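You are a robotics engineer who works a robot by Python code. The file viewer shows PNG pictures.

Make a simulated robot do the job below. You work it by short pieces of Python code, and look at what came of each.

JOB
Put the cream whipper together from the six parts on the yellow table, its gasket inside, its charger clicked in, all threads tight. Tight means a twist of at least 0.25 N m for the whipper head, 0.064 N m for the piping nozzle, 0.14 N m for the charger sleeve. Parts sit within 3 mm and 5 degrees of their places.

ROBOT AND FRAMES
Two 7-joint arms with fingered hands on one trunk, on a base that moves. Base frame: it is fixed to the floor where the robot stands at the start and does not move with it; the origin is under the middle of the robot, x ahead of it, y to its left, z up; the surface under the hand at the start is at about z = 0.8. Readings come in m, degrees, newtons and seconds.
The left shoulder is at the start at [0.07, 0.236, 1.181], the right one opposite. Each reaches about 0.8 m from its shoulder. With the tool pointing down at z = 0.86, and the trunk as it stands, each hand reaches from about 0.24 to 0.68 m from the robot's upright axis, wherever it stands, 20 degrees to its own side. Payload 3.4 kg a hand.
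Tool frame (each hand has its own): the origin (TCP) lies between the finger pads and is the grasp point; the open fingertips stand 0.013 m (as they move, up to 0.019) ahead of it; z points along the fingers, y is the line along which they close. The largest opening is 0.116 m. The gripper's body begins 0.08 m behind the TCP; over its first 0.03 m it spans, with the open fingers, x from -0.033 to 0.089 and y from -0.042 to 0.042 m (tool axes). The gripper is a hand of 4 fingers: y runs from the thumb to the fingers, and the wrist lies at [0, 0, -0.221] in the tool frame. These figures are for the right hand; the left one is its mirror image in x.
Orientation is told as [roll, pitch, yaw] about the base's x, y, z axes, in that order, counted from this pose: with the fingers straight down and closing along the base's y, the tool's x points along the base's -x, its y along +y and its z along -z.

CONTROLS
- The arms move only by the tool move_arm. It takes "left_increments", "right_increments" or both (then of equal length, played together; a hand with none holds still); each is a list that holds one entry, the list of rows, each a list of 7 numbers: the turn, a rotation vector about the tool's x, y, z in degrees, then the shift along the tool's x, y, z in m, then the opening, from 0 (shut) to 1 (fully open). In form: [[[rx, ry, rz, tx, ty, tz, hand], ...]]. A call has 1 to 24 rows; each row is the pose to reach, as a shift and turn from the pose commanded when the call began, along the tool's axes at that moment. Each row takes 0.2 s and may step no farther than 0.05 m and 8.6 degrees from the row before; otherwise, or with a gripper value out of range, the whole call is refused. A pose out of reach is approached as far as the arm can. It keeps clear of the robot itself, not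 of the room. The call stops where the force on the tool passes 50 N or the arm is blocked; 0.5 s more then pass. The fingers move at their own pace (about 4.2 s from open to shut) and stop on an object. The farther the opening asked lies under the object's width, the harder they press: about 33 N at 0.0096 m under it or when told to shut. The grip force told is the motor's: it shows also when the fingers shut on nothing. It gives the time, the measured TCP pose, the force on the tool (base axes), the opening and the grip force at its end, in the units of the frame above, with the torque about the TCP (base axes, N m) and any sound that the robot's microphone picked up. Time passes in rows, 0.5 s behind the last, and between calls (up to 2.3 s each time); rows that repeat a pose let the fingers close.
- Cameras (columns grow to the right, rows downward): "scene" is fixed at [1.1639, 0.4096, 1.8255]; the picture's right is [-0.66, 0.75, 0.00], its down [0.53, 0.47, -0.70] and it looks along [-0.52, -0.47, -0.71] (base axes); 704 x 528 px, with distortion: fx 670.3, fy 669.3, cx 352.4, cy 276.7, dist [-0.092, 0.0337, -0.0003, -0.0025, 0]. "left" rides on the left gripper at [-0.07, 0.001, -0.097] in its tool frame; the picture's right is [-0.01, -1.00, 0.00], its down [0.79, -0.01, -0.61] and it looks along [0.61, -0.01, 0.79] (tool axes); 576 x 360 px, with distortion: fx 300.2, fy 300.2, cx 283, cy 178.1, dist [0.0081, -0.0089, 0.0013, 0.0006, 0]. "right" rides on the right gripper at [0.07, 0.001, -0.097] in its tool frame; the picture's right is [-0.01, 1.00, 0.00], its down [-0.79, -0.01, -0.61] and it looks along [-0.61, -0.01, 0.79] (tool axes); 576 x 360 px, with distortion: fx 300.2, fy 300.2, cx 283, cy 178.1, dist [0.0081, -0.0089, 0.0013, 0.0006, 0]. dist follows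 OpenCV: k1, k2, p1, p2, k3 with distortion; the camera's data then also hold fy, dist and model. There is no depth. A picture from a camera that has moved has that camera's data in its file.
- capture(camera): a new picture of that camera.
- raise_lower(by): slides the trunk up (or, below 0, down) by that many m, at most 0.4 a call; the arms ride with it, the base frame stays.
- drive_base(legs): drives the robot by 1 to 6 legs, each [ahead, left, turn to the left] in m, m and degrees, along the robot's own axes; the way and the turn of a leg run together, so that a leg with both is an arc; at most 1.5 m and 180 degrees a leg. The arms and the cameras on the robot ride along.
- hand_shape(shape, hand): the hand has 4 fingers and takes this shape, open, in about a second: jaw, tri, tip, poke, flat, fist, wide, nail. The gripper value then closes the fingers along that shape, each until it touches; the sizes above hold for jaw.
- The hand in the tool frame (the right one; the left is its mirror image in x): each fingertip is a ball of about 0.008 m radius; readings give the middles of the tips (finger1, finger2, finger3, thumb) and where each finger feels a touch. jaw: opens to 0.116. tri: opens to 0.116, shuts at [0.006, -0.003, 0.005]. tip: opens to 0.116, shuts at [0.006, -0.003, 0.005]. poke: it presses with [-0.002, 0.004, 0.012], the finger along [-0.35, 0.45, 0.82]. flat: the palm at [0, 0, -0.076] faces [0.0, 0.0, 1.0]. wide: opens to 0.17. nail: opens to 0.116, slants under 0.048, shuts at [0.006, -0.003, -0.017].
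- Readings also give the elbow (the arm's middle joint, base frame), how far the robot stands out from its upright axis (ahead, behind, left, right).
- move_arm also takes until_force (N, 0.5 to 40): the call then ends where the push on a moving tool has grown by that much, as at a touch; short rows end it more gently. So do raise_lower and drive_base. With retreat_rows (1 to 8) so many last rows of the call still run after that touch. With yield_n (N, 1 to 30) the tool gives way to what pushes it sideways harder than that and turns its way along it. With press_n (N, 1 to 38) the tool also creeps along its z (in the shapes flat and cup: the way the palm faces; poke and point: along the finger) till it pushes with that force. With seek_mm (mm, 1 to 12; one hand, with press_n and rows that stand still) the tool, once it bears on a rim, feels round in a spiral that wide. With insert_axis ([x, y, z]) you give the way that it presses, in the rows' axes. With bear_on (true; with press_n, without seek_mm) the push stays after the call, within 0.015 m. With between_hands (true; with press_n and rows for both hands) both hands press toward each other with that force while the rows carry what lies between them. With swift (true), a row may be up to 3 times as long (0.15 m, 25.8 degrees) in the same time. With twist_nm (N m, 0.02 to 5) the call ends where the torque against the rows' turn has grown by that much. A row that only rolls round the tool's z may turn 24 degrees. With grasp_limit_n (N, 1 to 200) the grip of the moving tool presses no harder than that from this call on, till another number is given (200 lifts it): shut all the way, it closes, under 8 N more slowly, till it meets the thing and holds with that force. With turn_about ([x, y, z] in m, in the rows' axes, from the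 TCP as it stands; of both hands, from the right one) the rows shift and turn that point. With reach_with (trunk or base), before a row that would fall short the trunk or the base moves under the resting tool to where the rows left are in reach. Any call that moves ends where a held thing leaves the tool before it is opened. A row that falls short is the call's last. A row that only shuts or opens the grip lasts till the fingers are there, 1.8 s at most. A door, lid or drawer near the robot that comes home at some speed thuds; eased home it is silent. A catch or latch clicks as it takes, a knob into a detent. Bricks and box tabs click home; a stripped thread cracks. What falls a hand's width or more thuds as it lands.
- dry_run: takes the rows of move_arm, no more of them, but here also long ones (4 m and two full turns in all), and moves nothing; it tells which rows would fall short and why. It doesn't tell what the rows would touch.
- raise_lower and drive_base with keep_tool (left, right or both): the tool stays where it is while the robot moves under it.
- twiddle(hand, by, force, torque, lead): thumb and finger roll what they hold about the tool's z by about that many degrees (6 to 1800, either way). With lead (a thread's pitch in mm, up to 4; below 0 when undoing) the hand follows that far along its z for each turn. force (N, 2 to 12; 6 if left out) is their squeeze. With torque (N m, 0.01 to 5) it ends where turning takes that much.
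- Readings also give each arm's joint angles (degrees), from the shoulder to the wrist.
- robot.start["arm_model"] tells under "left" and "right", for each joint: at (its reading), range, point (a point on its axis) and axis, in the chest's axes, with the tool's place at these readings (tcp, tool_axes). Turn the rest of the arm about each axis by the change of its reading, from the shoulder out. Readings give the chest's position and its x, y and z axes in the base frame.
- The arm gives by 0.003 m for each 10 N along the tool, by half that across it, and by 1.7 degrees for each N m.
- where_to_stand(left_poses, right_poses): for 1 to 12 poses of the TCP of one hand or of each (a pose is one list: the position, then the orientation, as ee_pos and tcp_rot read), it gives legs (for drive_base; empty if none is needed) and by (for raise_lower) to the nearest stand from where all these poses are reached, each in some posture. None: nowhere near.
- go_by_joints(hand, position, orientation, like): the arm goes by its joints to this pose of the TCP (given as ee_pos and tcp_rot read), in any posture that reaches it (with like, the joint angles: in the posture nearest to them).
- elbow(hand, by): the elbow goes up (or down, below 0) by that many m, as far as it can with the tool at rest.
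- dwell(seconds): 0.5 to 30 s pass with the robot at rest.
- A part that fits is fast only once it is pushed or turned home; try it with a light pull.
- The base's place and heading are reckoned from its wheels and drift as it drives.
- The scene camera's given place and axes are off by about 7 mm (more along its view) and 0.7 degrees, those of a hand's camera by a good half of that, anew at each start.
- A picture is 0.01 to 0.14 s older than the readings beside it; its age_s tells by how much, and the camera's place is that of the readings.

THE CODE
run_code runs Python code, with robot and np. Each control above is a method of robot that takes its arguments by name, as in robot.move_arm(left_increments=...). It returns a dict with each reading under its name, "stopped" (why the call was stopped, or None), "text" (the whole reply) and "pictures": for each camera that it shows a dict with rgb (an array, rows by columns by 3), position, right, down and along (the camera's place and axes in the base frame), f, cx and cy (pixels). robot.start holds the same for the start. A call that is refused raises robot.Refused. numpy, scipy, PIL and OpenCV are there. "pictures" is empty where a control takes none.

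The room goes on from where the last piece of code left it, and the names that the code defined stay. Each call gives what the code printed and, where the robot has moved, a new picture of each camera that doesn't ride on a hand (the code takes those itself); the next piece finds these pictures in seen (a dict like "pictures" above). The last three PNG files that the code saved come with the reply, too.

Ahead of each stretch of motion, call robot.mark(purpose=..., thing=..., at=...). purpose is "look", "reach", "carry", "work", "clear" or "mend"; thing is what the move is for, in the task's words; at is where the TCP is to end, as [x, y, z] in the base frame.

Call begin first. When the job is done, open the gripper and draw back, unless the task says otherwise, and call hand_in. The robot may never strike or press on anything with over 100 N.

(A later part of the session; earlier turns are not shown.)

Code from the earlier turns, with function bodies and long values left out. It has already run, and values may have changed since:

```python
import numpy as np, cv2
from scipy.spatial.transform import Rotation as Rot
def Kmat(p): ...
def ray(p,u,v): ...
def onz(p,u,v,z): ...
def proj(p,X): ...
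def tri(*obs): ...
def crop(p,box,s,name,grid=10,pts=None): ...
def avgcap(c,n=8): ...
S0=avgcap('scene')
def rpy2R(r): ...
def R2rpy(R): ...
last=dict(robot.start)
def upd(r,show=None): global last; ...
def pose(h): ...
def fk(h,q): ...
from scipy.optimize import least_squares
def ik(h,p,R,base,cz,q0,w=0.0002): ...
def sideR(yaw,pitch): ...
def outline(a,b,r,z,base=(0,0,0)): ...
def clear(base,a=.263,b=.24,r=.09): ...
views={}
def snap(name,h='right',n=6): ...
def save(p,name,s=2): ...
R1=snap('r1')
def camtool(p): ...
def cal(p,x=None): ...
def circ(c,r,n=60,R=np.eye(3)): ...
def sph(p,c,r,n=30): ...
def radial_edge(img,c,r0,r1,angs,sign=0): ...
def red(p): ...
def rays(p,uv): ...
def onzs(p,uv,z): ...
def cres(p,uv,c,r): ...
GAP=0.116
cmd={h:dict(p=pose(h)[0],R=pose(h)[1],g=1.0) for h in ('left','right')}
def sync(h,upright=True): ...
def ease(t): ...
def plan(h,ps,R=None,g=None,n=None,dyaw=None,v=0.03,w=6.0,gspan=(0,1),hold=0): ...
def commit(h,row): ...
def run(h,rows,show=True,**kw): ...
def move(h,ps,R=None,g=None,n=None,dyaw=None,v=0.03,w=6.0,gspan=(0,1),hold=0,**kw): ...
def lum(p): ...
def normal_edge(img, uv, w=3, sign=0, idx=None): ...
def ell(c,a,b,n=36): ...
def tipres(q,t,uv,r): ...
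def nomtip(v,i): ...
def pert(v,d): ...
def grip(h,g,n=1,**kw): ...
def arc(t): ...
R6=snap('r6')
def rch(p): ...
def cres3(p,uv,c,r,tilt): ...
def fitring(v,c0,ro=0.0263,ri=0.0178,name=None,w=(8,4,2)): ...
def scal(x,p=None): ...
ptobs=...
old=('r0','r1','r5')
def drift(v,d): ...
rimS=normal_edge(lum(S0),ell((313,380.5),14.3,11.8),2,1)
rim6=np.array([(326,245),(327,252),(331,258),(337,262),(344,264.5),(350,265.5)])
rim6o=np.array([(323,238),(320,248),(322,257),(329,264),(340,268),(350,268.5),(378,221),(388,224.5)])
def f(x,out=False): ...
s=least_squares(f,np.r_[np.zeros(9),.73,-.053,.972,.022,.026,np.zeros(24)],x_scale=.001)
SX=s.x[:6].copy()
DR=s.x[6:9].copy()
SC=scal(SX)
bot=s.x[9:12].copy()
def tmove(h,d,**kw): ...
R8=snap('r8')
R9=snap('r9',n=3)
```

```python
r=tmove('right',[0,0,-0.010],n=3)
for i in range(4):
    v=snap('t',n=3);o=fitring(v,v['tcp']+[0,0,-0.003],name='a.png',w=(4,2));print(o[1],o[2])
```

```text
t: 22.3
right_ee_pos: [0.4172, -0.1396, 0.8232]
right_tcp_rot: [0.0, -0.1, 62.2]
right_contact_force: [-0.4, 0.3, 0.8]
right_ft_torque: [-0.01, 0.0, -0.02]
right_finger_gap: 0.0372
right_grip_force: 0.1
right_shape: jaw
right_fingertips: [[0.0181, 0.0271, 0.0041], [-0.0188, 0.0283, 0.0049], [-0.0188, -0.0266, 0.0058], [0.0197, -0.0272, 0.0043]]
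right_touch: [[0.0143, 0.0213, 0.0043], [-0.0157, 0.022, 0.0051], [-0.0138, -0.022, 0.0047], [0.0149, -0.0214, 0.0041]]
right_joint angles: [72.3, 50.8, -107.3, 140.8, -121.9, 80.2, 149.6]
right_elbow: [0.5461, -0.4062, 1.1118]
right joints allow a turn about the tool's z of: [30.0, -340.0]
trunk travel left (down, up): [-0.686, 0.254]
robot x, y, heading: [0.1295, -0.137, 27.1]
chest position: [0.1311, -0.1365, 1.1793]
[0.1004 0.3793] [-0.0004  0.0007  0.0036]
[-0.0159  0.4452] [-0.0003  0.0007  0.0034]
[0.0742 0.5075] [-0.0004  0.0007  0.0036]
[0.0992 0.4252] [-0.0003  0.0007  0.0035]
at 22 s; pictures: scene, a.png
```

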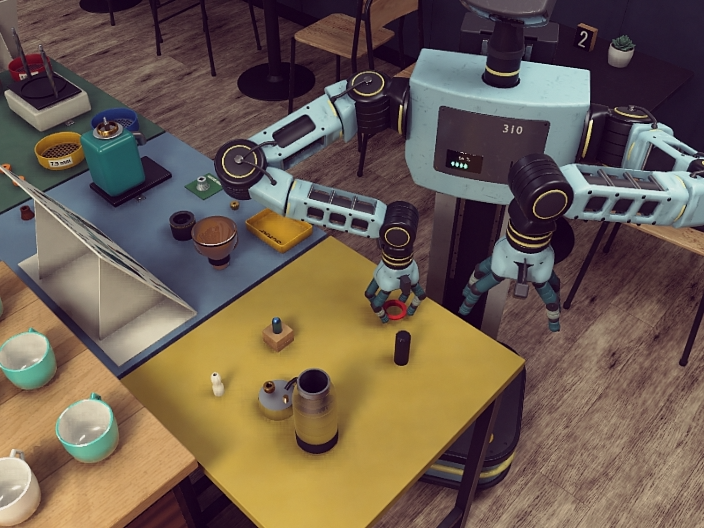

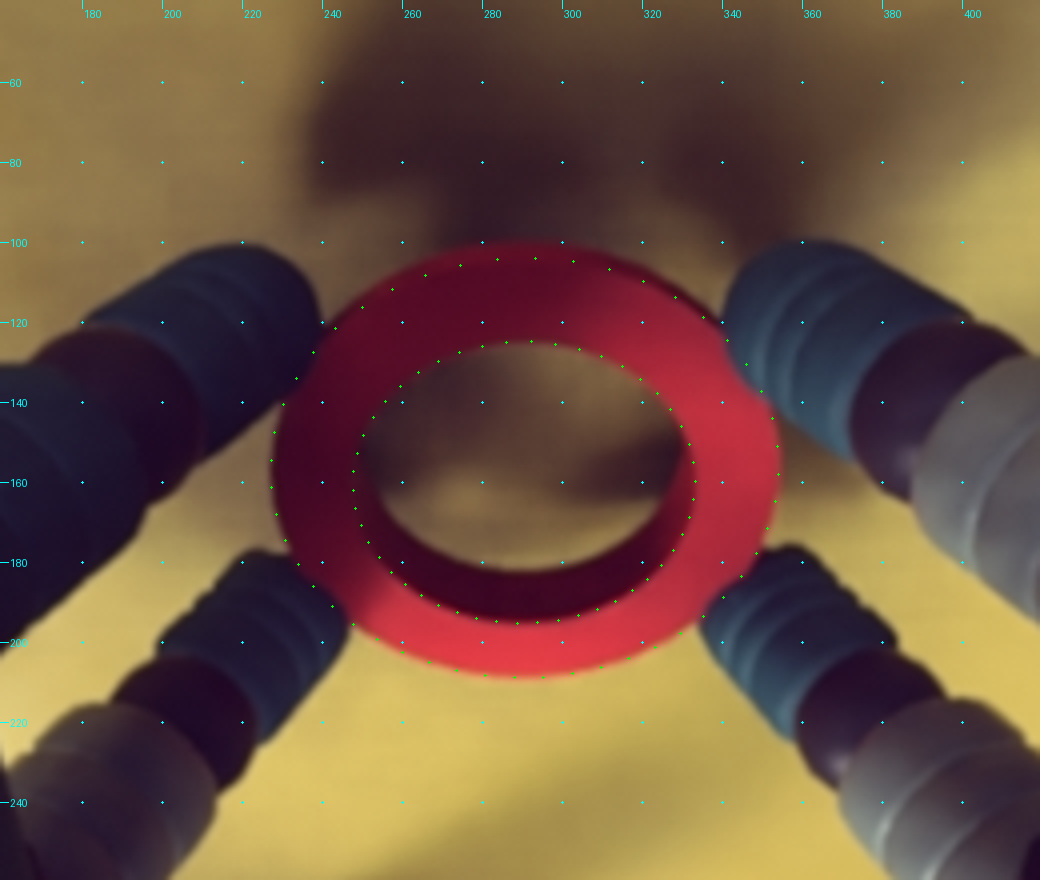

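```python
robot.mark(purpose='carry',thing='gasket',at=[0.733,-0.0525,0.978])
r=move('right',[[0.5,-0.148,0.829],[0.575,-0.135,0.84]],R=rpy2R([0,0,50]),n=9)
v=snap('t',n=3);o=fitring(v,v['tcp']+[0,0,-0.003],name='a.png',w=(4,2));print(o[1],o[2]);views['r10']=v;save(v,'b.png')
```

```text
t: 24.7
right_ee_pos: [0.5747, -0.1373, 0.8399]
right_tcp_rot: [0.1, -0.4, 49.8]
right_contact_force: [-0.5, 0.1, 0.2]
right_ft_torque: [-0.02, -0.03, -0.02]
right_finger_gap: 0.0372
right_grip_force: 0.4
right_shape: jaw
right_fingertips: [[0.0193, 0.0264, 0.0056], [-0.0188, 0.0283, 0.0049], [-0.0188, -0.0266, 0.0058], [0.0197, -0.0272, 0.0043]]
right_touch: [[0.0141, 0.0209, 0.005], [-0.0161, 0.0218, 0.0052], [-0.0141, -0.0217, 0.0044], [0.0142, -0.0212, 0.0048]]
right_joint angles: [78.6, 57.8, -99.6, 118.3, -105.1, 75.8, 130.2]
right_elbow: [0.5448, -0.4332, 1.143]
right joints allow a turn about the tool's z of: [40.0, -300.0]
trunk travel left (down, up): [-0.686, 0.254]
robot x, y, heading: [0.1295, -0.137, 27.1]
chest position: [0.1313, -0.1368, 1.1796]
[ 0.7805 -0.4801] [-0.0003  0.0003  0.0035]
at 25 s; pictures: scene, a.png, b.png
```

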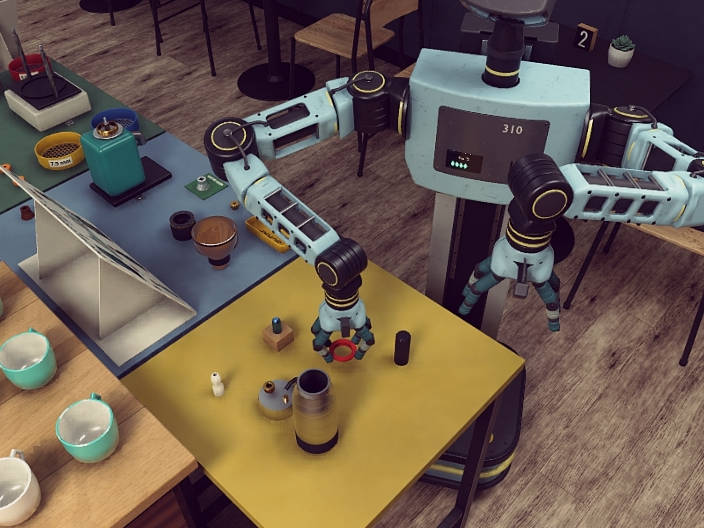

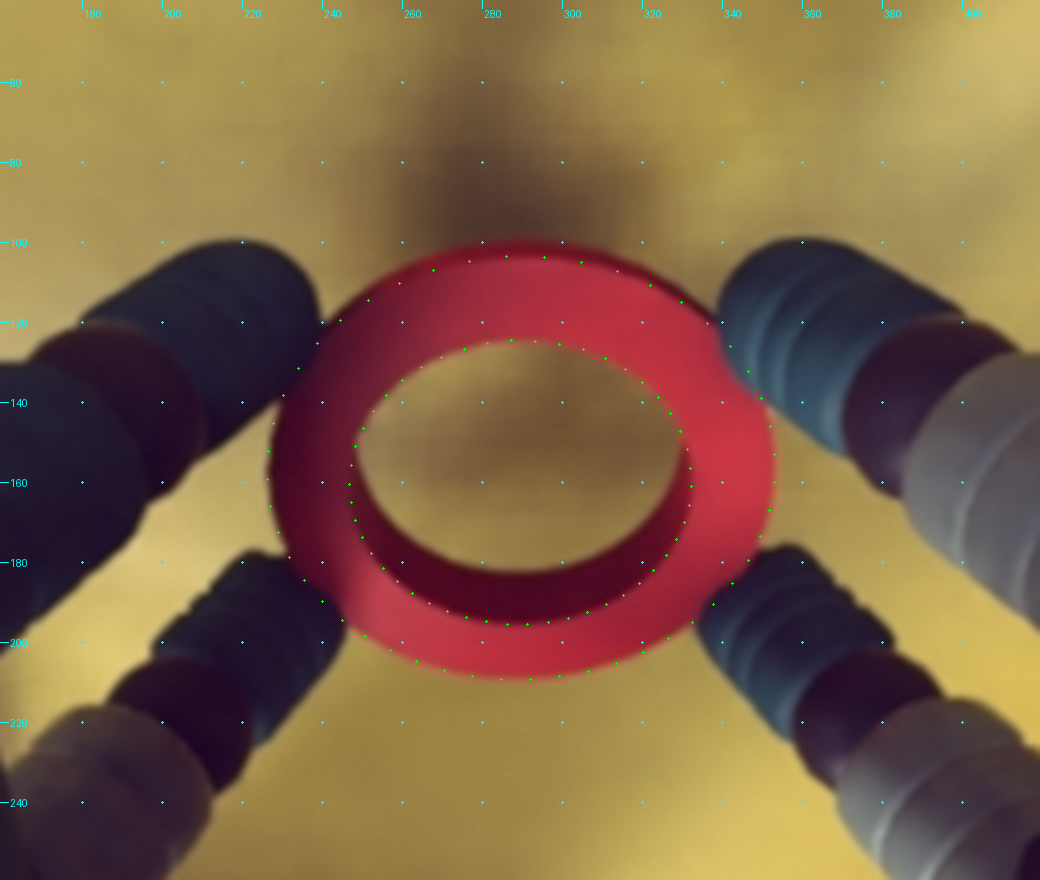

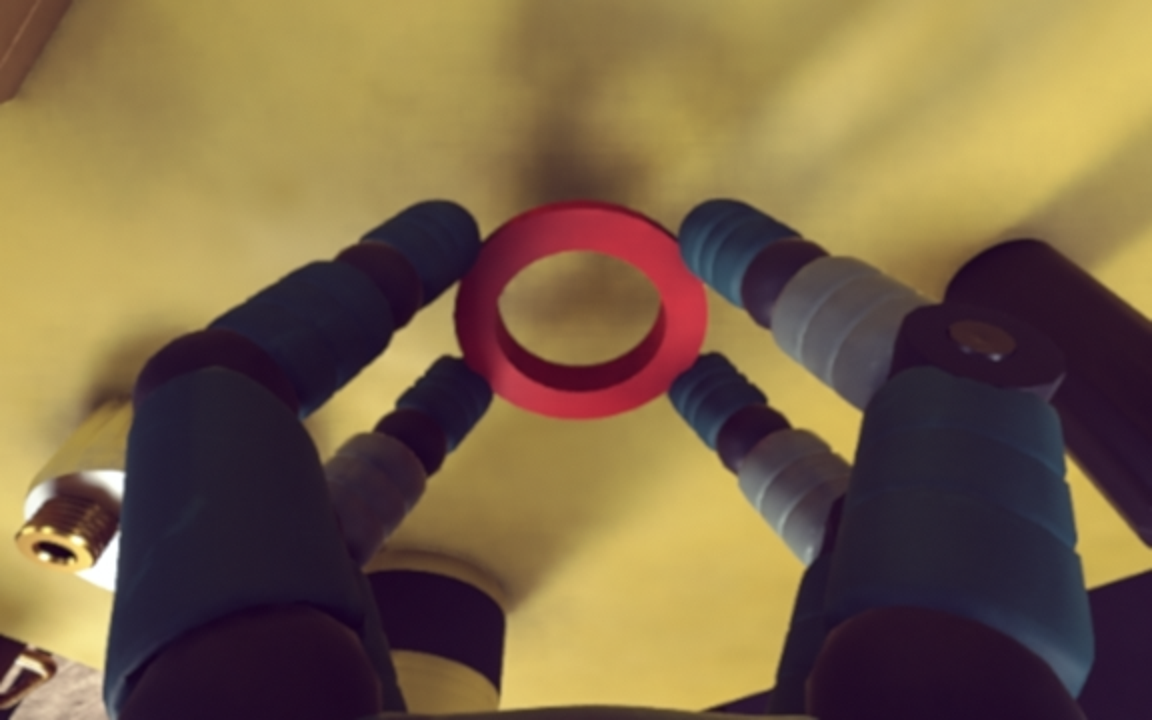

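```python
r=move('right',[[0.61,-0.115,0.93],[0.665,-0.085,1.002],[0.7327,-0.0520,1.002]],R=rpy2R([0,0,30]),n=15)
v=snap('r11',n=4);o=fitring(v,v['tcp']+[0,0,-0.003],w=(4,2));print(o)
q=cal(v);crop(v,(160,30,420,250),4,'a.png',grid=20,pts=np.r_[proj(q,circ(bot,0.023)),proj(q,circ(bot,0.0262))])
```

```text
t: 28.5
right_ee_pos: [0.7319, -0.0548, 1.0013]
right_tcp_rot: [0.0, -0.2, 30.2]
right_contact_force: [0.6, 0.2, 0.3]
right_ft_torque: [0.01, -0.01, -0.01]
right_finger_gap: 0.0366
right_grip_force: 0.5
right_shape: jaw
right_fingertips: [[0.0193, 0.0264, 0.0056], [-0.0188, 0.0283, 0.0049], [-0.0188, -0.0266, 0.0058], [0.0187, -0.0252, 0.0053]]
right_touch: [[0.0143, 0.0216, 0.0046], [-0.0165, 0.0222, 0.0051], [-0.0135, -0.0214, 0.0049], [0.0144, -0.0208, 0.0047]]
right_joint angles: [94.1, 33.4, -88.3, 70.8, -88.3, 94.6, 124.5]
right_elbow: [0.5713, -0.3178, 1.2011]
right joints allow a turn about the tool's z of: [40.0, -290.0]
trunk travel left (down, up): [-0.686, 0.254]
robot x, y, heading: [0.1295, -0.137, 27.1]
chest position: [0.1313, -0.1361, 1.1794]
(array([ 0.7321, -0.054 ,  0.9976]), array([-0.3772, -0.4052]), array([-0.0006,  0.0006,  0.0037]), np.float64(0.10738987720451676))
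at 29 s; pictures: scene, a.png
```

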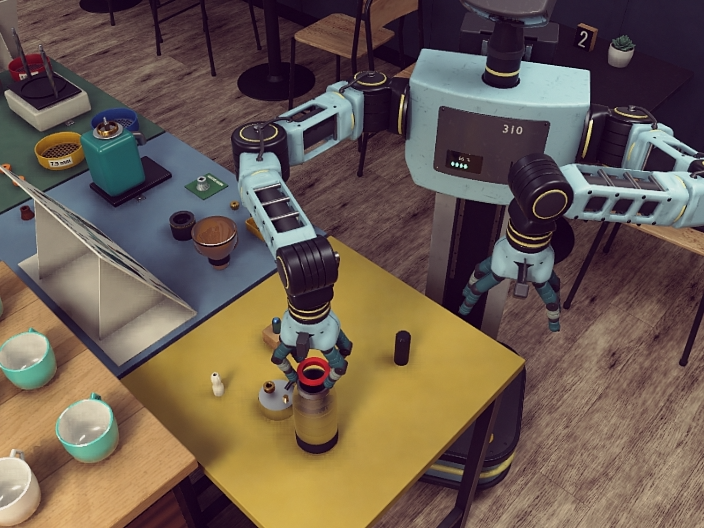

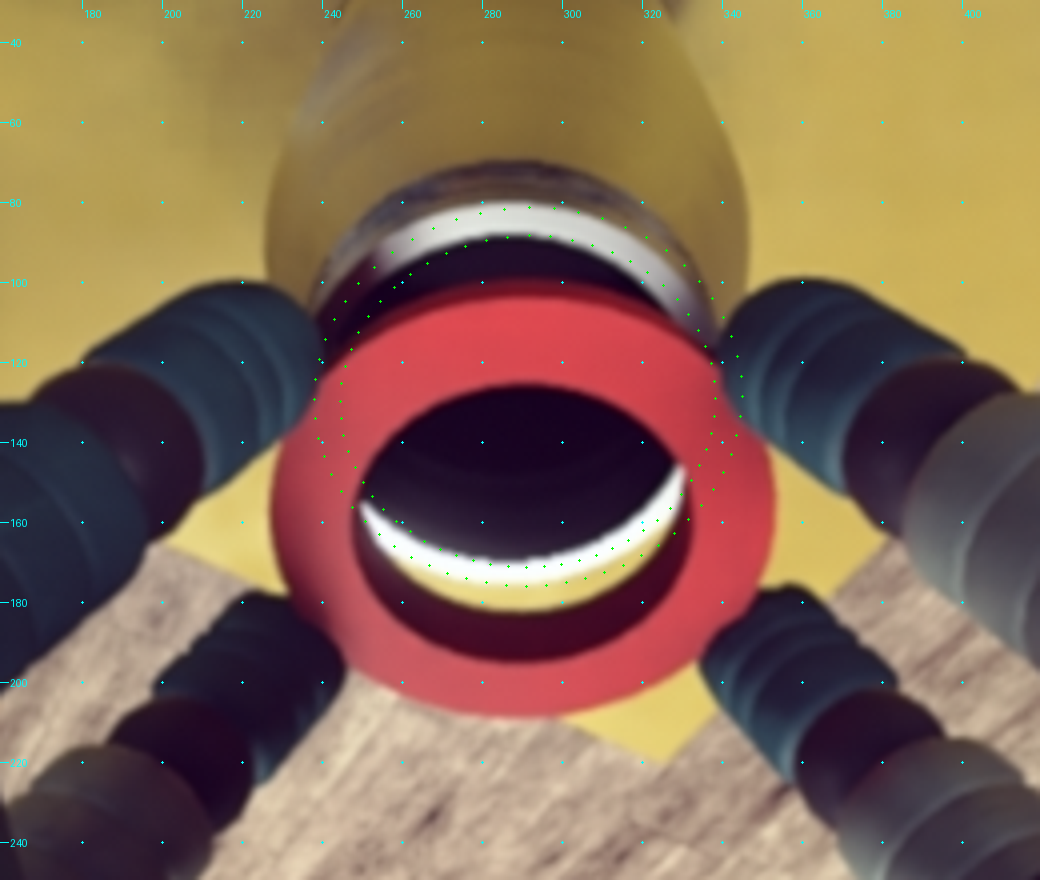

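```python
v=views['r11'];q=cal(v);S2=avgcap('scene',4)
def blue(p): return p['rgb'].astype(float)[...,2]
def arcpts(q,c,r,a0,a1,n=72):
    # indices of circle points whose angle, from the direction toward the camera, lies in [a0,a1]
    t=np.degrees(np.linspace(0,2*np.pi,n,endpoint=False));d=q['position']-c;a=(t-np.degrees(np.arctan2(d[1],d[0]))-a0)%360
    return proj(q,circ(c,r,n)),np.where(a<=a1-a0)[0]
def arcedge(q,img,c,r,a0,a1,w=2,sign=0):
    uv,idx=arcpts(q,np.array(c),r,a0,a1);return normal_edge(img,uv,w,sign,idx)
c=bot+v['R']@[0.0003,-0.0018,0]
ei=np.r_[arcedge(q,lum(v),c,0.0227,-40,40,3,1),arcedge(q,lum(v),c,0.0227,135,225,3,1)]
eo=np.r_[arcedge(q,blue(v),c,0.0263,-35,35,3,-1),arcedge(q,blue(v),c,0.0263,145,215,3,-1)]
gk=o[0];eg=arcedge(SC,rch(S2),gk,0.0263,70,290,2,-1);eg2=arcedge(SC,rch(S2),gk-[0,0,0.003],0.0263,-60,60,2,-1)
sg=least_squares(lambda x:np.r_[cres(SC,eg,gk+[x[0],x[1],0],x[2]),cres(SC,eg2,gk+[x[0],x[1],-0.002],x[2])]*1000,[0,0,.026],loss='cauchy');print('scene offset',sg.x)
for z in (0.967,0.969,0.971,0.973):
    s=least_squares(lambda x:np.r_[cres(q,ei,[x[0],x[1],z],x[2]),cres(q,eo,[x[0],x[1],z],x[3])]*1000,[*c[:2],.023,.026])
    s2=least_squares(lambda x:cres(SC,rimS,[x[0]+sg.x[0],x[1]+sg.x[1],z],x[2])*1000,[*c[:2],.023])
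    print(z,s.x,s.fun.std().round(2),s2.x)
crop(S2,(280,340,350,410),12,'a.png',pts=np.r_[eg,eg2])
```

```text
scene offset [0.     0.0026 0.0266]
0.967 [ 0.7352 -0.0539  0.0232  0.027 ] 0.22 [ 0.731  -0.0571  0.0233]
0.969 [ 0.7342 -0.0544  0.0228  0.0266] 0.22 [ 0.732  -0.056   0.0232]
0.971 [ 0.7333 -0.055   0.0225  0.0262] 0.21 [ 0.733  -0.0549  0.0231]
0.973 [ 0.7323 -0.0556  0.0221  0.0258] 0.21 [ 0.734  -0.0538  0.0231]
at 29 s; pictures: a.png
```

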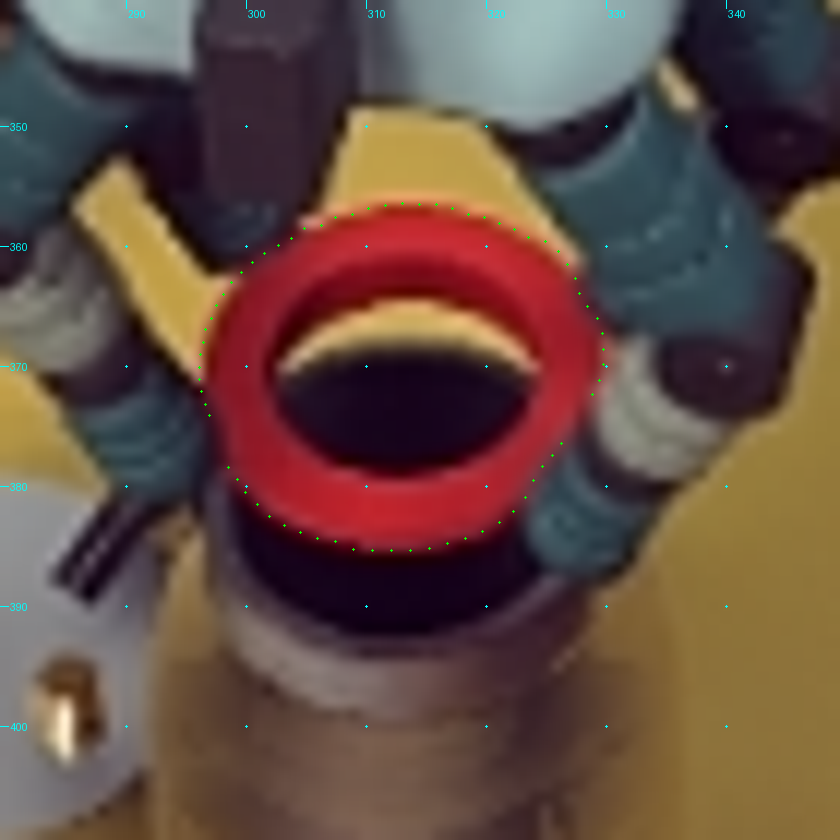

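```python
bot=np.array([0.7332,-0.055,0.971])
def bmove(h,d,**kw): return move(h,[cmd[h]['p']+np.array(x) for x in np.atleast_2d(d)],**kw)
r=bmove('right',[[0.0011,-0.001,-0.009],[0.0011,-0.001,-0.0238]],n=8,until_force=1.5)
v=snap('r12',n=4);o=fitring(v,v['tcp']+[0,0,-0.003],w=(4,2),name='a.png');print(o)
S3=avgcap('scene',4);crop(S3,(280,340,350,410),12,'b.png')
```

```text
t: 30.8
right_ee_pos: [0.7333, -0.0558, 0.9809]
right_tcp_rot: [0.0, -0.2, 30.2]
right_contact_force: [-0.2, 0.4, -0.5]
right_ft_torque: [0.02, 0.0, -0.03]
right_finger_gap: 0.0372
right_grip_force: 0.9
right_shape: jaw
right_fingertips: [[0.0193, 0.0264, 0.0056], [-0.0188, 0.0283, 0.0049], [-0.0188, -0.0266, 0.0058], [0.0178, -0.0266, 0.0045]]
right_touch: [[0.0146, 0.0203, 0.0054], [-0.0159, 0.0222, 0.0046], [-0.014, -0.0214, 0.0049], [0.0156, -0.0209, 0.005]]
right_joint angles: [92.1, 33.8, -89.0, 71.2, -89.3, 92.3, 124.4]
right_elbow: [0.5729, -0.3178, 1.1912]
right joints allow a turn about the tool's z of: [40.0, -290.0]
trunk travel left (down, up): [-0.686, 0.254]
robot x, y, heading: [0.1295, -0.137, 27.1]
chest position: [0.1315, -0.136, 1.1794]
stopped in row 8 (right hand): the force on the tool changed by as much as was asked; the commanded pose now lies on the row's line, as far along as the tool got
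stopped: stopped in row 8 (right hand): the force on the tool changed by as much as was asked; the commanded pose now lies on the row's line, as far along as the tool got
(array([ 0.7336, -0.0549,  0.9787]), array([-2.2198,  0.1007]), array([-0.0007,  0.0006,  0.0022]), np.float64(0.12648401828579786))
at 31 s; pictures: scene, a.png, b.png
```

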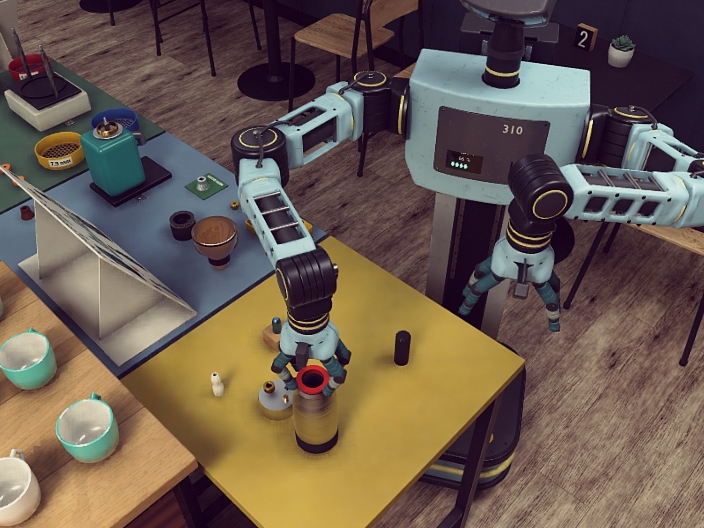

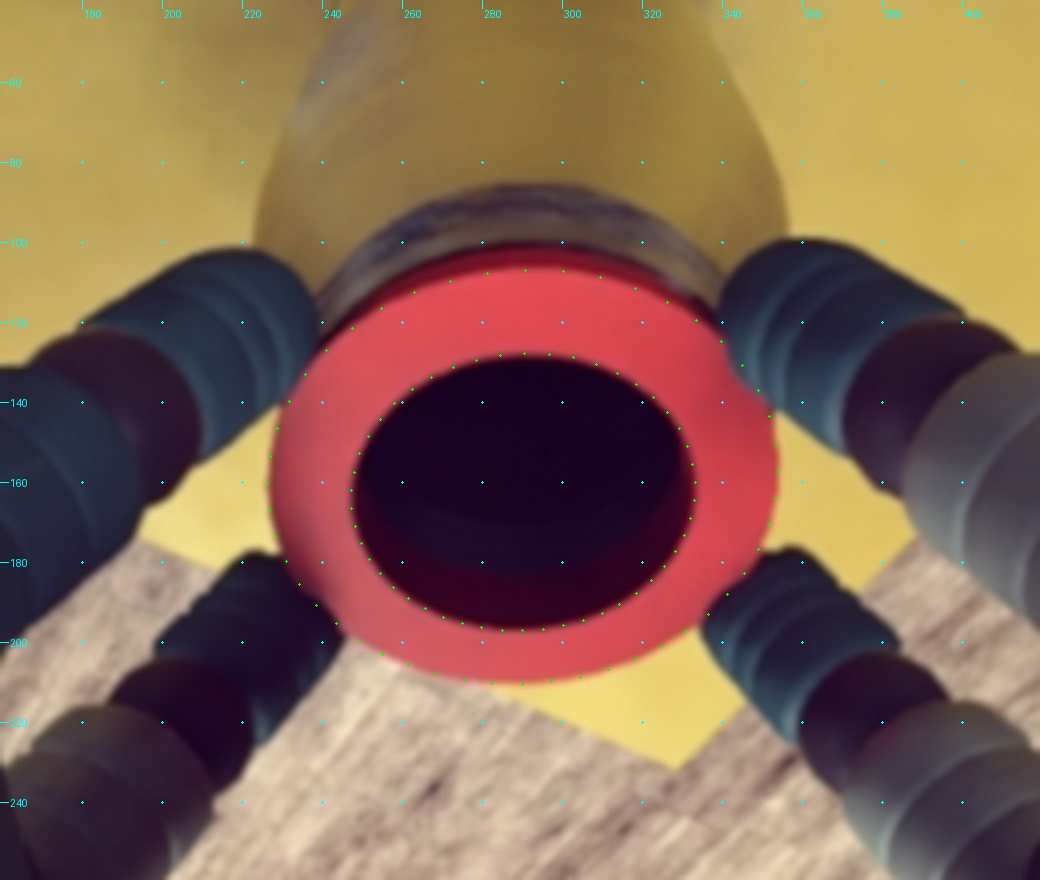

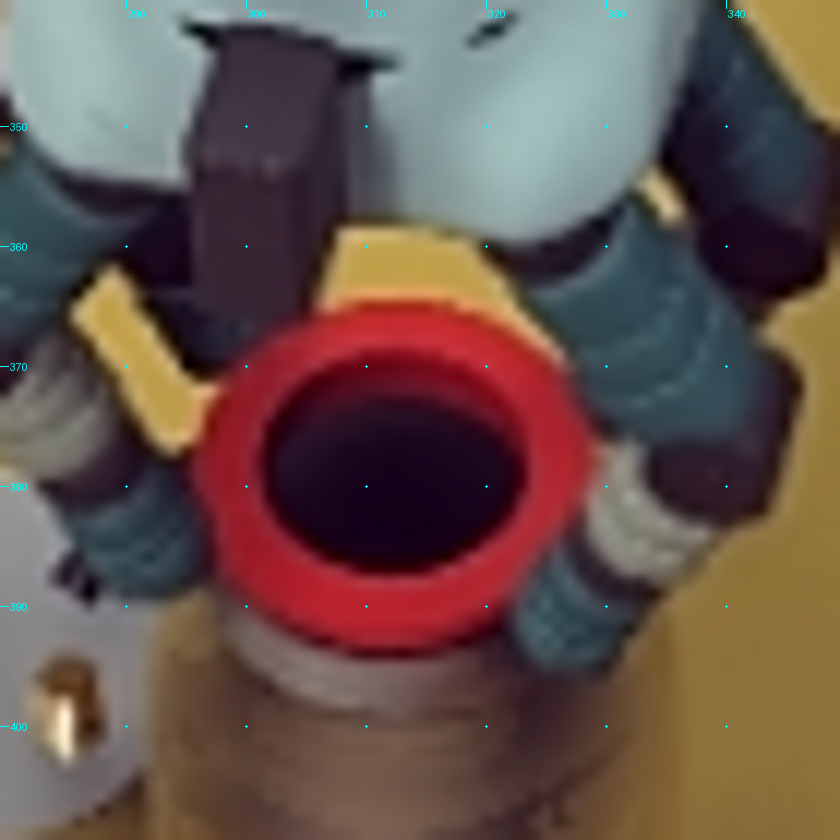

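```python
for n in ('r11','r12'):
    v=views[n];q=cal(v);o=fitring(v,v['tcp']+[0,0,-0.003],w=(4,2,2))
    def yb(p): a=p['rgb'].astype(float);return a[...,0]-a[...,2]
    c=np.r_[bot[:2],0.957]
    e=arcedge(q,yb(v),c,0.0262,-50,50,4,1)
    s=least_squares(lambda x:cres(q,e,[x[0],x[1],0.957],0.0262)*1000,c[:2],loss='cauchy',f_scale=.3)
    print(n,o[:2],s.x,v['R'].T@(np.r_[s.x,0]-np.r_[o[0][:2],0]))
    crop(v,(210,50,370,150),7,n+'.png',grid=20,pts=e)
```

```text
r11 (array([ 0.7321, -0.054 ,  0.9976]), array([-0.3452, -0.4157])) [ 0.733 -0.055] [-0.0002 -0.0013  0.    ]
r12 (array([ 0.7336, -0.0549,  0.9787]), array([-2.1744,  0.107 ])) [ 0.7335 -0.0545] [-0.0001  0.0004  0.    ]
at 31 s; pictures: r11.png, r12.png
```

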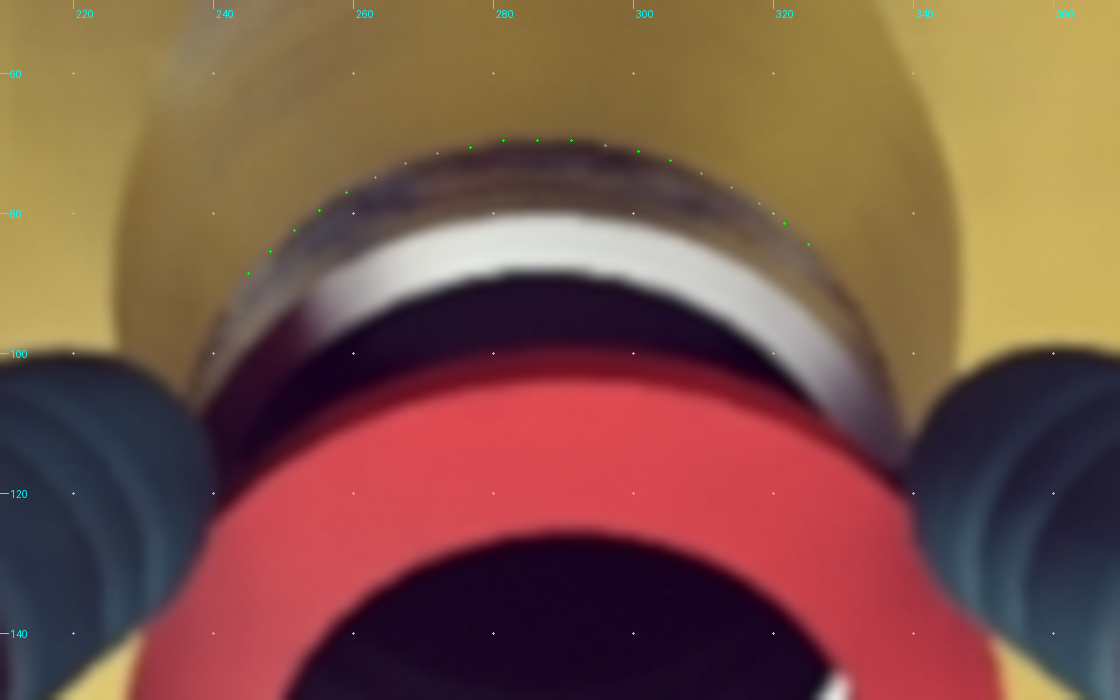

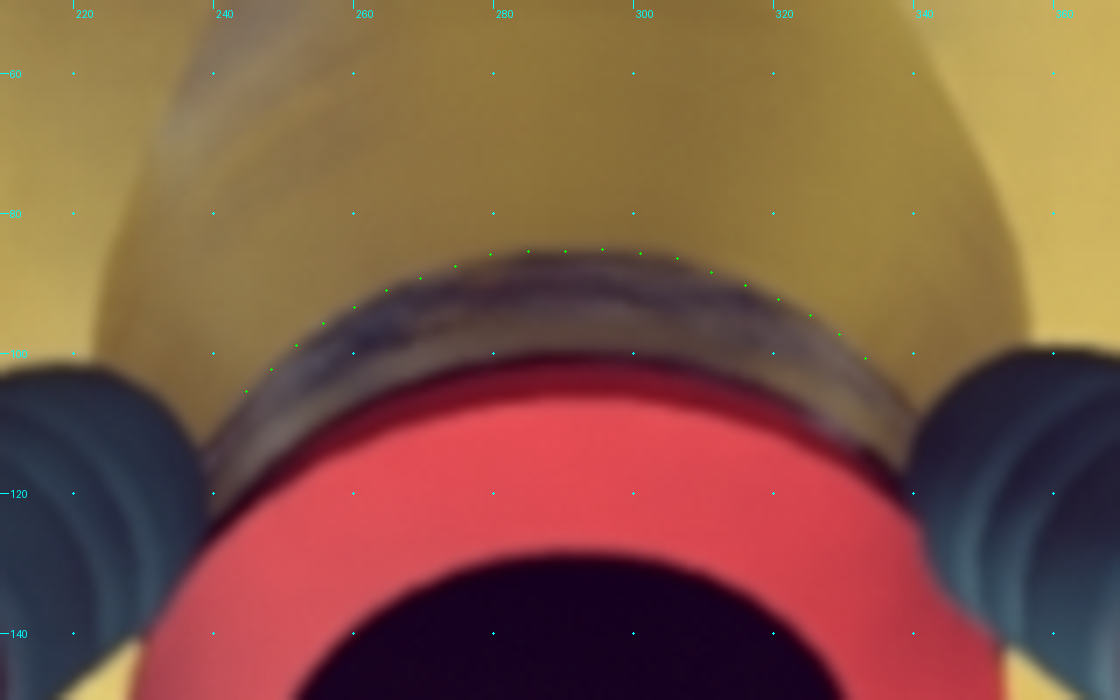

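```python
r=bmove('right',[[-0.0001,0.0006,-0.0003],[-0.0001,0.0007,-0.003]],n=4,until_force=3,hold=2)
v=snap('r13',n=4);o=fitring(v,v['tcp']+[0,0,-0.002],w=(5,3,2),name='a.png');print(o)
S3=avgcap('scene',4);crop(S3,(280,340,350,410),12,'b.png')
```

```text
t: 32.2
right_ee_pos: [0.7335, -0.0555, 0.9787]
right_tcp_rot: [0.0, -0.2, 30.2]
right_contact_force: [-0.8, 0.2, 1.4]
right_mean force: [-0.49, -0.1, 0.52]
right_ft_torque: [0.03, -0.03, 0.03]
right_finger_gap: 0.0385
right_grip_force: 4.5
right_shape: jaw
right_fingertips: [[0.0194, 0.0246, 0.0037], [-0.0195, 0.0269, 0.0039], [-0.0187, -0.0261, 0.0042], [0.0183, -0.0264, 0.0046]]
right_touch: [[0.0146, 0.0209, 0.0053], [-0.0165, 0.0222, 0.0034], [-0.0159, -0.0205, 0.0048], [0.0142, -0.0207, 0.004]]
right_joint angles: [91.9, 33.7, -89.0, 71.1, -89.4, 92.1, 124.4]
right_elbow: [0.5725, -0.3166, 1.1851]
right joints allow a turn about the tool's z of: [40.0, -290.0]
trunk travel left (down, up): [-0.686, 0.254]
robot x, y, heading: [0.1295, -0.137, 27.1]
chest position: [0.1312, -0.136, 1.1794]
(array([ 0.7339, -0.0547,  0.9771]), array([-2.7371,  0.4536]), array([-0.0008,  0.0005,  0.0016]), np.float64(0.11552056840613209))
at 32 s; pictures: scene, a.png, b.png
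```

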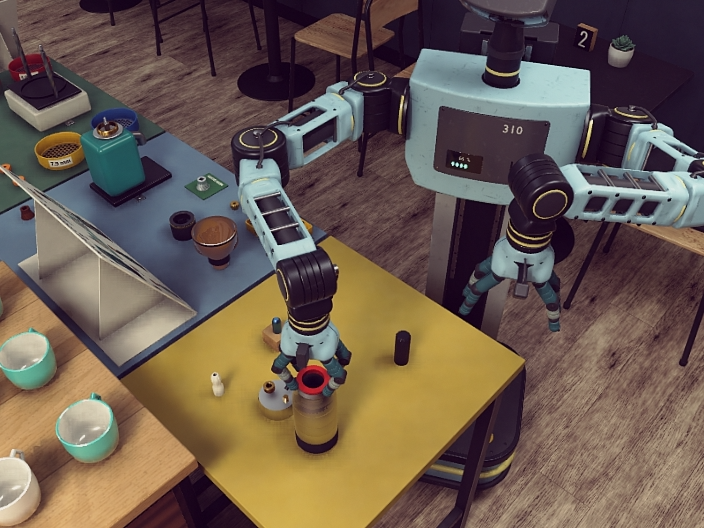

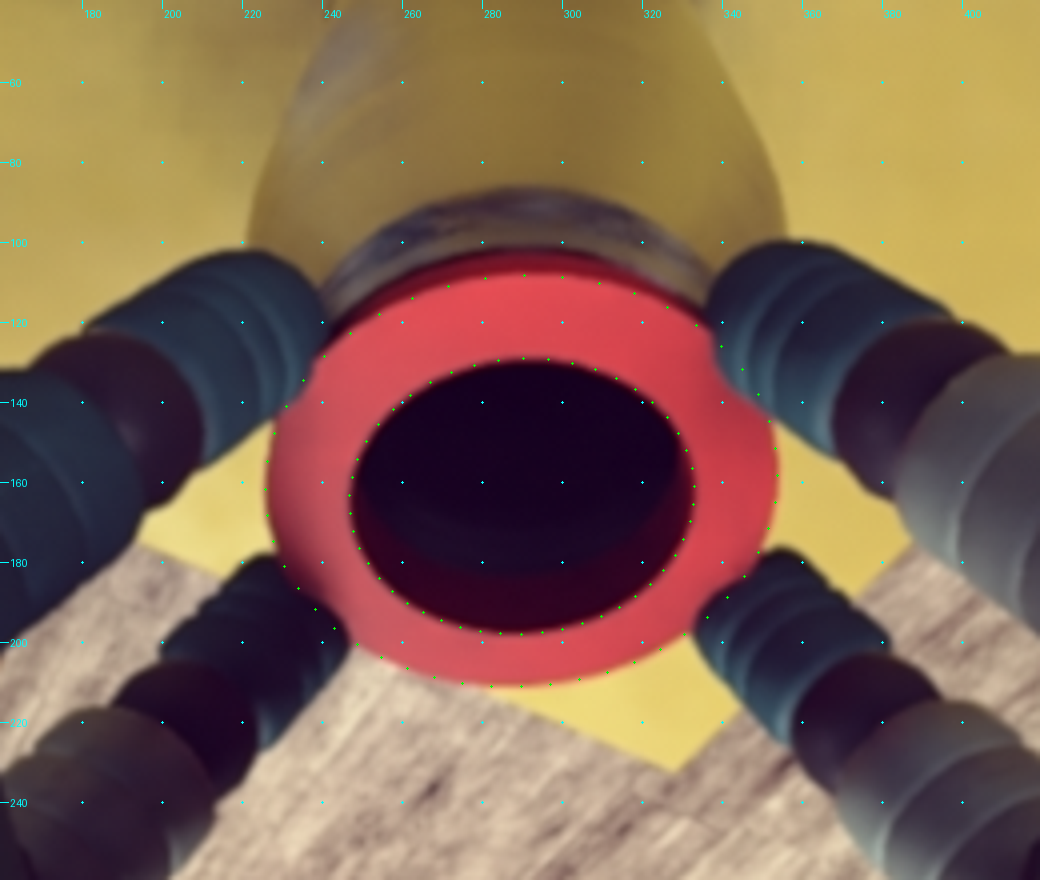

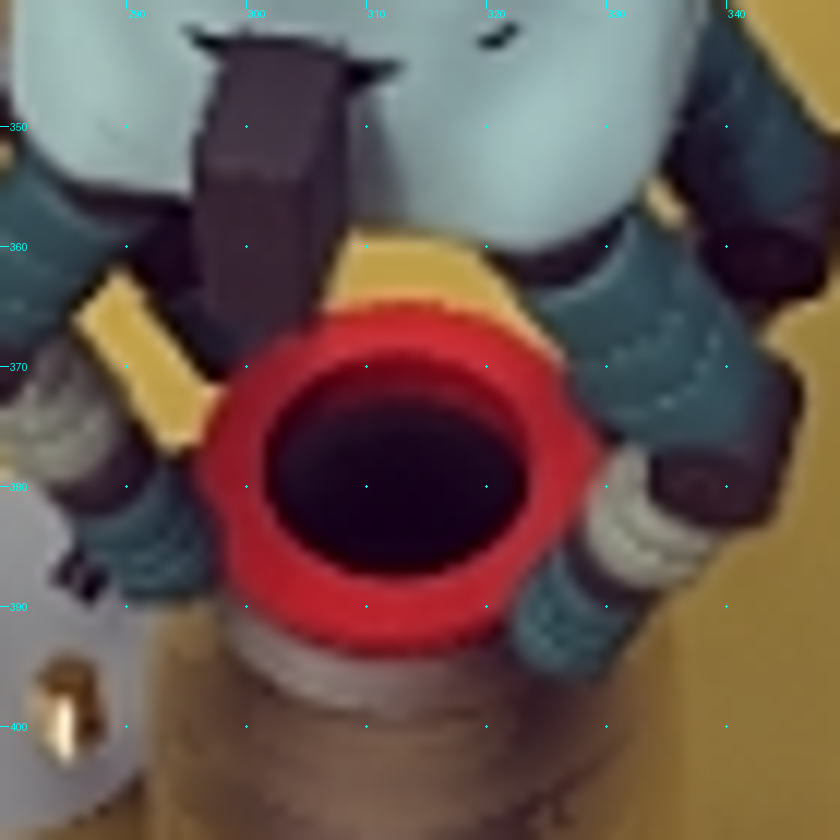

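```python
robot.mark(purpose='clear',thing='gasket',at=[0.7335,-0.055,0.979])
r=grip('right',0.048/GAP)
v=snap('r14',n=4);o=fitring(v,v['tcp']+[0,0,-0.004],w=(6,3,2),name='a.png');print(o)
S3=avgcap('scene',4);crop(S3,(280,340,350,410),12,'b.png')
```

```text
t: 33.5
right_ee_pos: [0.7336, -0.0556, 0.9785]
right_tcp_rot: [0.0, -0.2, 30.2]
right_contact_force: [0.0, -0.5, 0.5]
right_mean force: [-0.08, -0.1, 0.2]
right_ft_torque: [0.02, 0.01, 0.03]
right_finger_gap: 0.0478
right_grip_force: 0.1
right_shape: jaw
right_fingertips: [[0.0192, 0.0312, 0.004], [-0.0194, 0.0315, 0.0055], [-0.0191, -0.0313, 0.0035], [0.0189, -0.031, 0.004]]
right_joint angles: [91.9, 33.8, -89.0, 71.2, -89.4, 92.1, 124.4]
right_elbow: [0.5725, -0.3166, 1.1851]
right joints allow a turn about the tool's z of: [40.0, -290.0]
trunk travel left (down, up): [-0.686, 0.254]
robot x, y, heading: [0.1295, -0.137, 27.1]
chest position: [0.1314, -0.1361, 1.1794]
(array([ 0.7338, -0.055 ,  0.9749]), array([-0.0971, -0.0566]), array([-0.0004,  0.0005,  0.0036]), np.float64(0.0805038768479753))
at 34 s; pictures: scene, a.png, b.png
```

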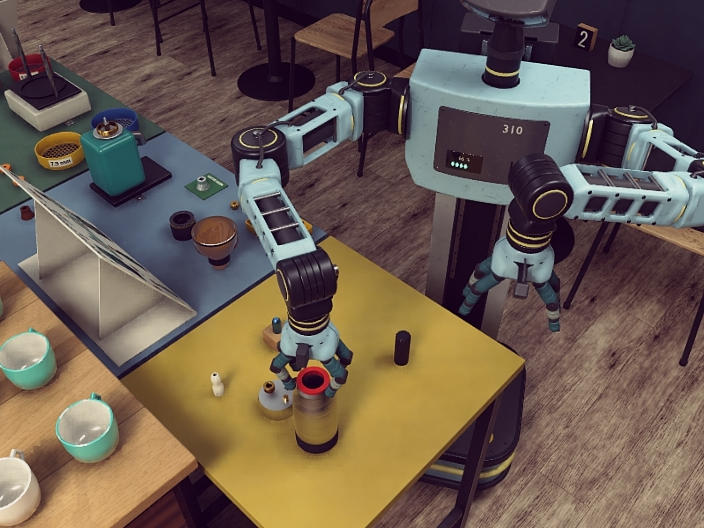

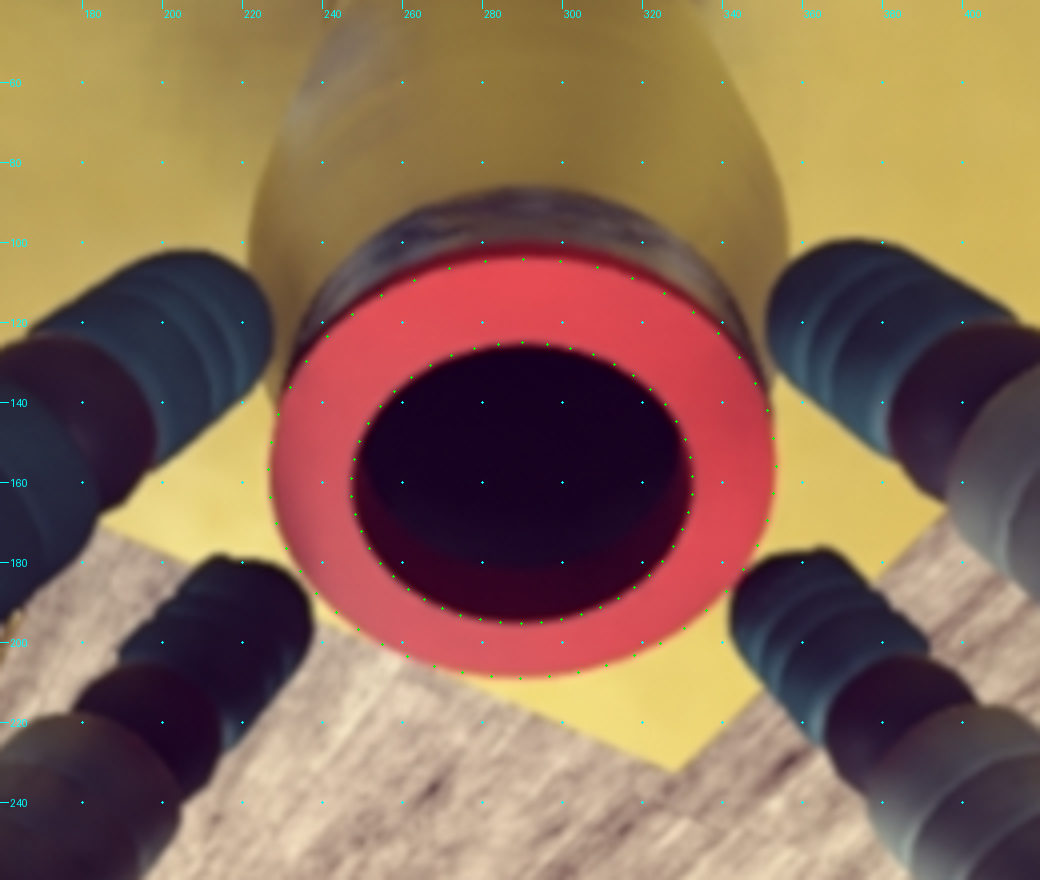

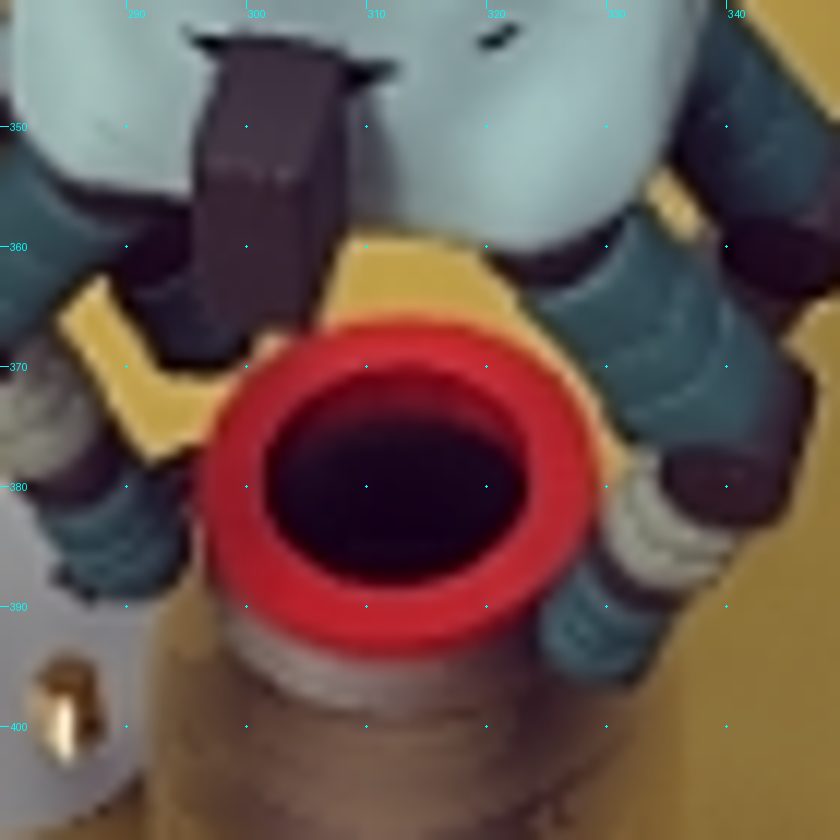

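```python
bot=np.array([0.7335,-0.055,0.971])
q=cal(R6);c=onz(q,243,95,0.829);print(c)
e=np.r_[arcedge(q,blue(R6),c,0.034,-110,110,4,-1)]
s=least_squares(lambda x:cres(q,e,[x[0],x[1],0.829],x[2])*1000,[*c[:2],.034],loss='cauchy');print('head',s.x)
a=tri((q,253.3,81.5),(SC,285.3,388.5))[0];print('lever root',a)
Q1=cal(drift(R1,DR));b=tri((q,267,38.5),(Q1,387.5,277.5));print('lever end',b,np.degrees(np.arctan2(*(b[0][:2]-s.x[:2])[::-1])))
print('inlet',onz(q,220.4,93.4,0.8414))
head=np.r_[s.x[:2],0.829]
BB=(0.131,-0.136,27.1)
for yaw,pit in [(-35,22),(-40,22),(-40,28),(-35,30)]:
    print('L',yaw,pit,*ik('left',(*bot[:2],0.875),sideR(yaw,pit),BB,1.179,np.array(last['left_joint angles'])))
cmd['left']['g']=1.0
RL=sideR(-38,25);gl=np.r_[bot[:2],0.872]
rowsL=plan('left',[[0.57,0.08,0.99],gl-0.11*RL[:,2]],R=RL,n=18)
rr=rowsL+[rowsL[-1][:3]+[float(x) for x in cmd['left']['R'].T@(gl-cmd['left']['p'])]+[1.0]]
print(robot.dry_run(left_increments=[rr])['text'])
```

```text
[ 0.7274 -0.1569  0.829 ]
head [ 0.729  -0.1563  0.0347]
lever root [ 0.7099 -0.1533  0.8315]
lever end (array([ 0.6749, -0.1561,  0.8112]), [0.0, 0.0]) 179.77916608213033
inlet [ 0.7298 -0.1768  0.8414]
L -35 22 [  70.    1. -104.   58. -121.   -0.  -70.] 0.0 [0.32  0.199 1.077]
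L -40 22 [  53.   -1.  -71.   53.  -84.   20. -141.] 0.0001 [0.296 0.178 1.021]
L -40 28 [  60.   -1.  -81.   54.  -88.   21. -125.] 0.0001 [0.31  0.187 1.047]
L -35 30 [  71.   -0. -101.   58. -101.   12.  -90.] 0.0001 [0.326 0.196 1.087]
every row is in reach
left fingertips at the last pose, as now bent (base frame): [[0.783, -0.01, 0.886], [0.77, -0.001, 0.852], [0.689, -0.105, 0.852], [0.702, -0.115, 0.886]]
at 34 s; pictures: scene
```

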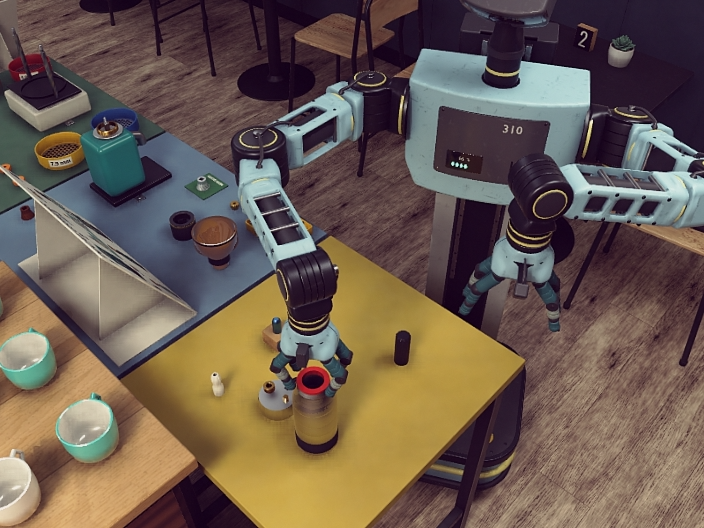

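```python
p,R=pose('right')
def ontool(q,u,v,ax=1,val=0.):
    o,d=ray(q,u,v);o=R.T@(o-p);d=R.T@d;return o+d*(val-o[ax])/d[ax]
SC2=dict(SC);SC2['position']=SC['position']-[0,0.0026,0]
for uv in [(301.3,353.3),(301.5,368),(303,344)]: print(ontool(SC2,*uv))
box=np.array([[x,y,z] for x in(-.033,.089) for y in(-.042,.042) for z in(-.08,-.11)])
crop(S3,(240,250,400,420),7,'a.png',pts=np.r_[proj(SC2,p+box@R.T),proj(SC2,p+np.array([[x,0,-0.08] for x in np.arange(-.063,-.03,.01)])@R.T)])
crop(S0,(320,40,440,200),7,'b.png');crop(S0,(430,170,560,310),7,'c.png')
```

```text
[-0.0425  0.     -0.1125]
[-0.0473 -0.     -0.0848]
[-0.0315  0.     -0.12  ]
at 34 s; pictures: a.png, b.png, c.png
```

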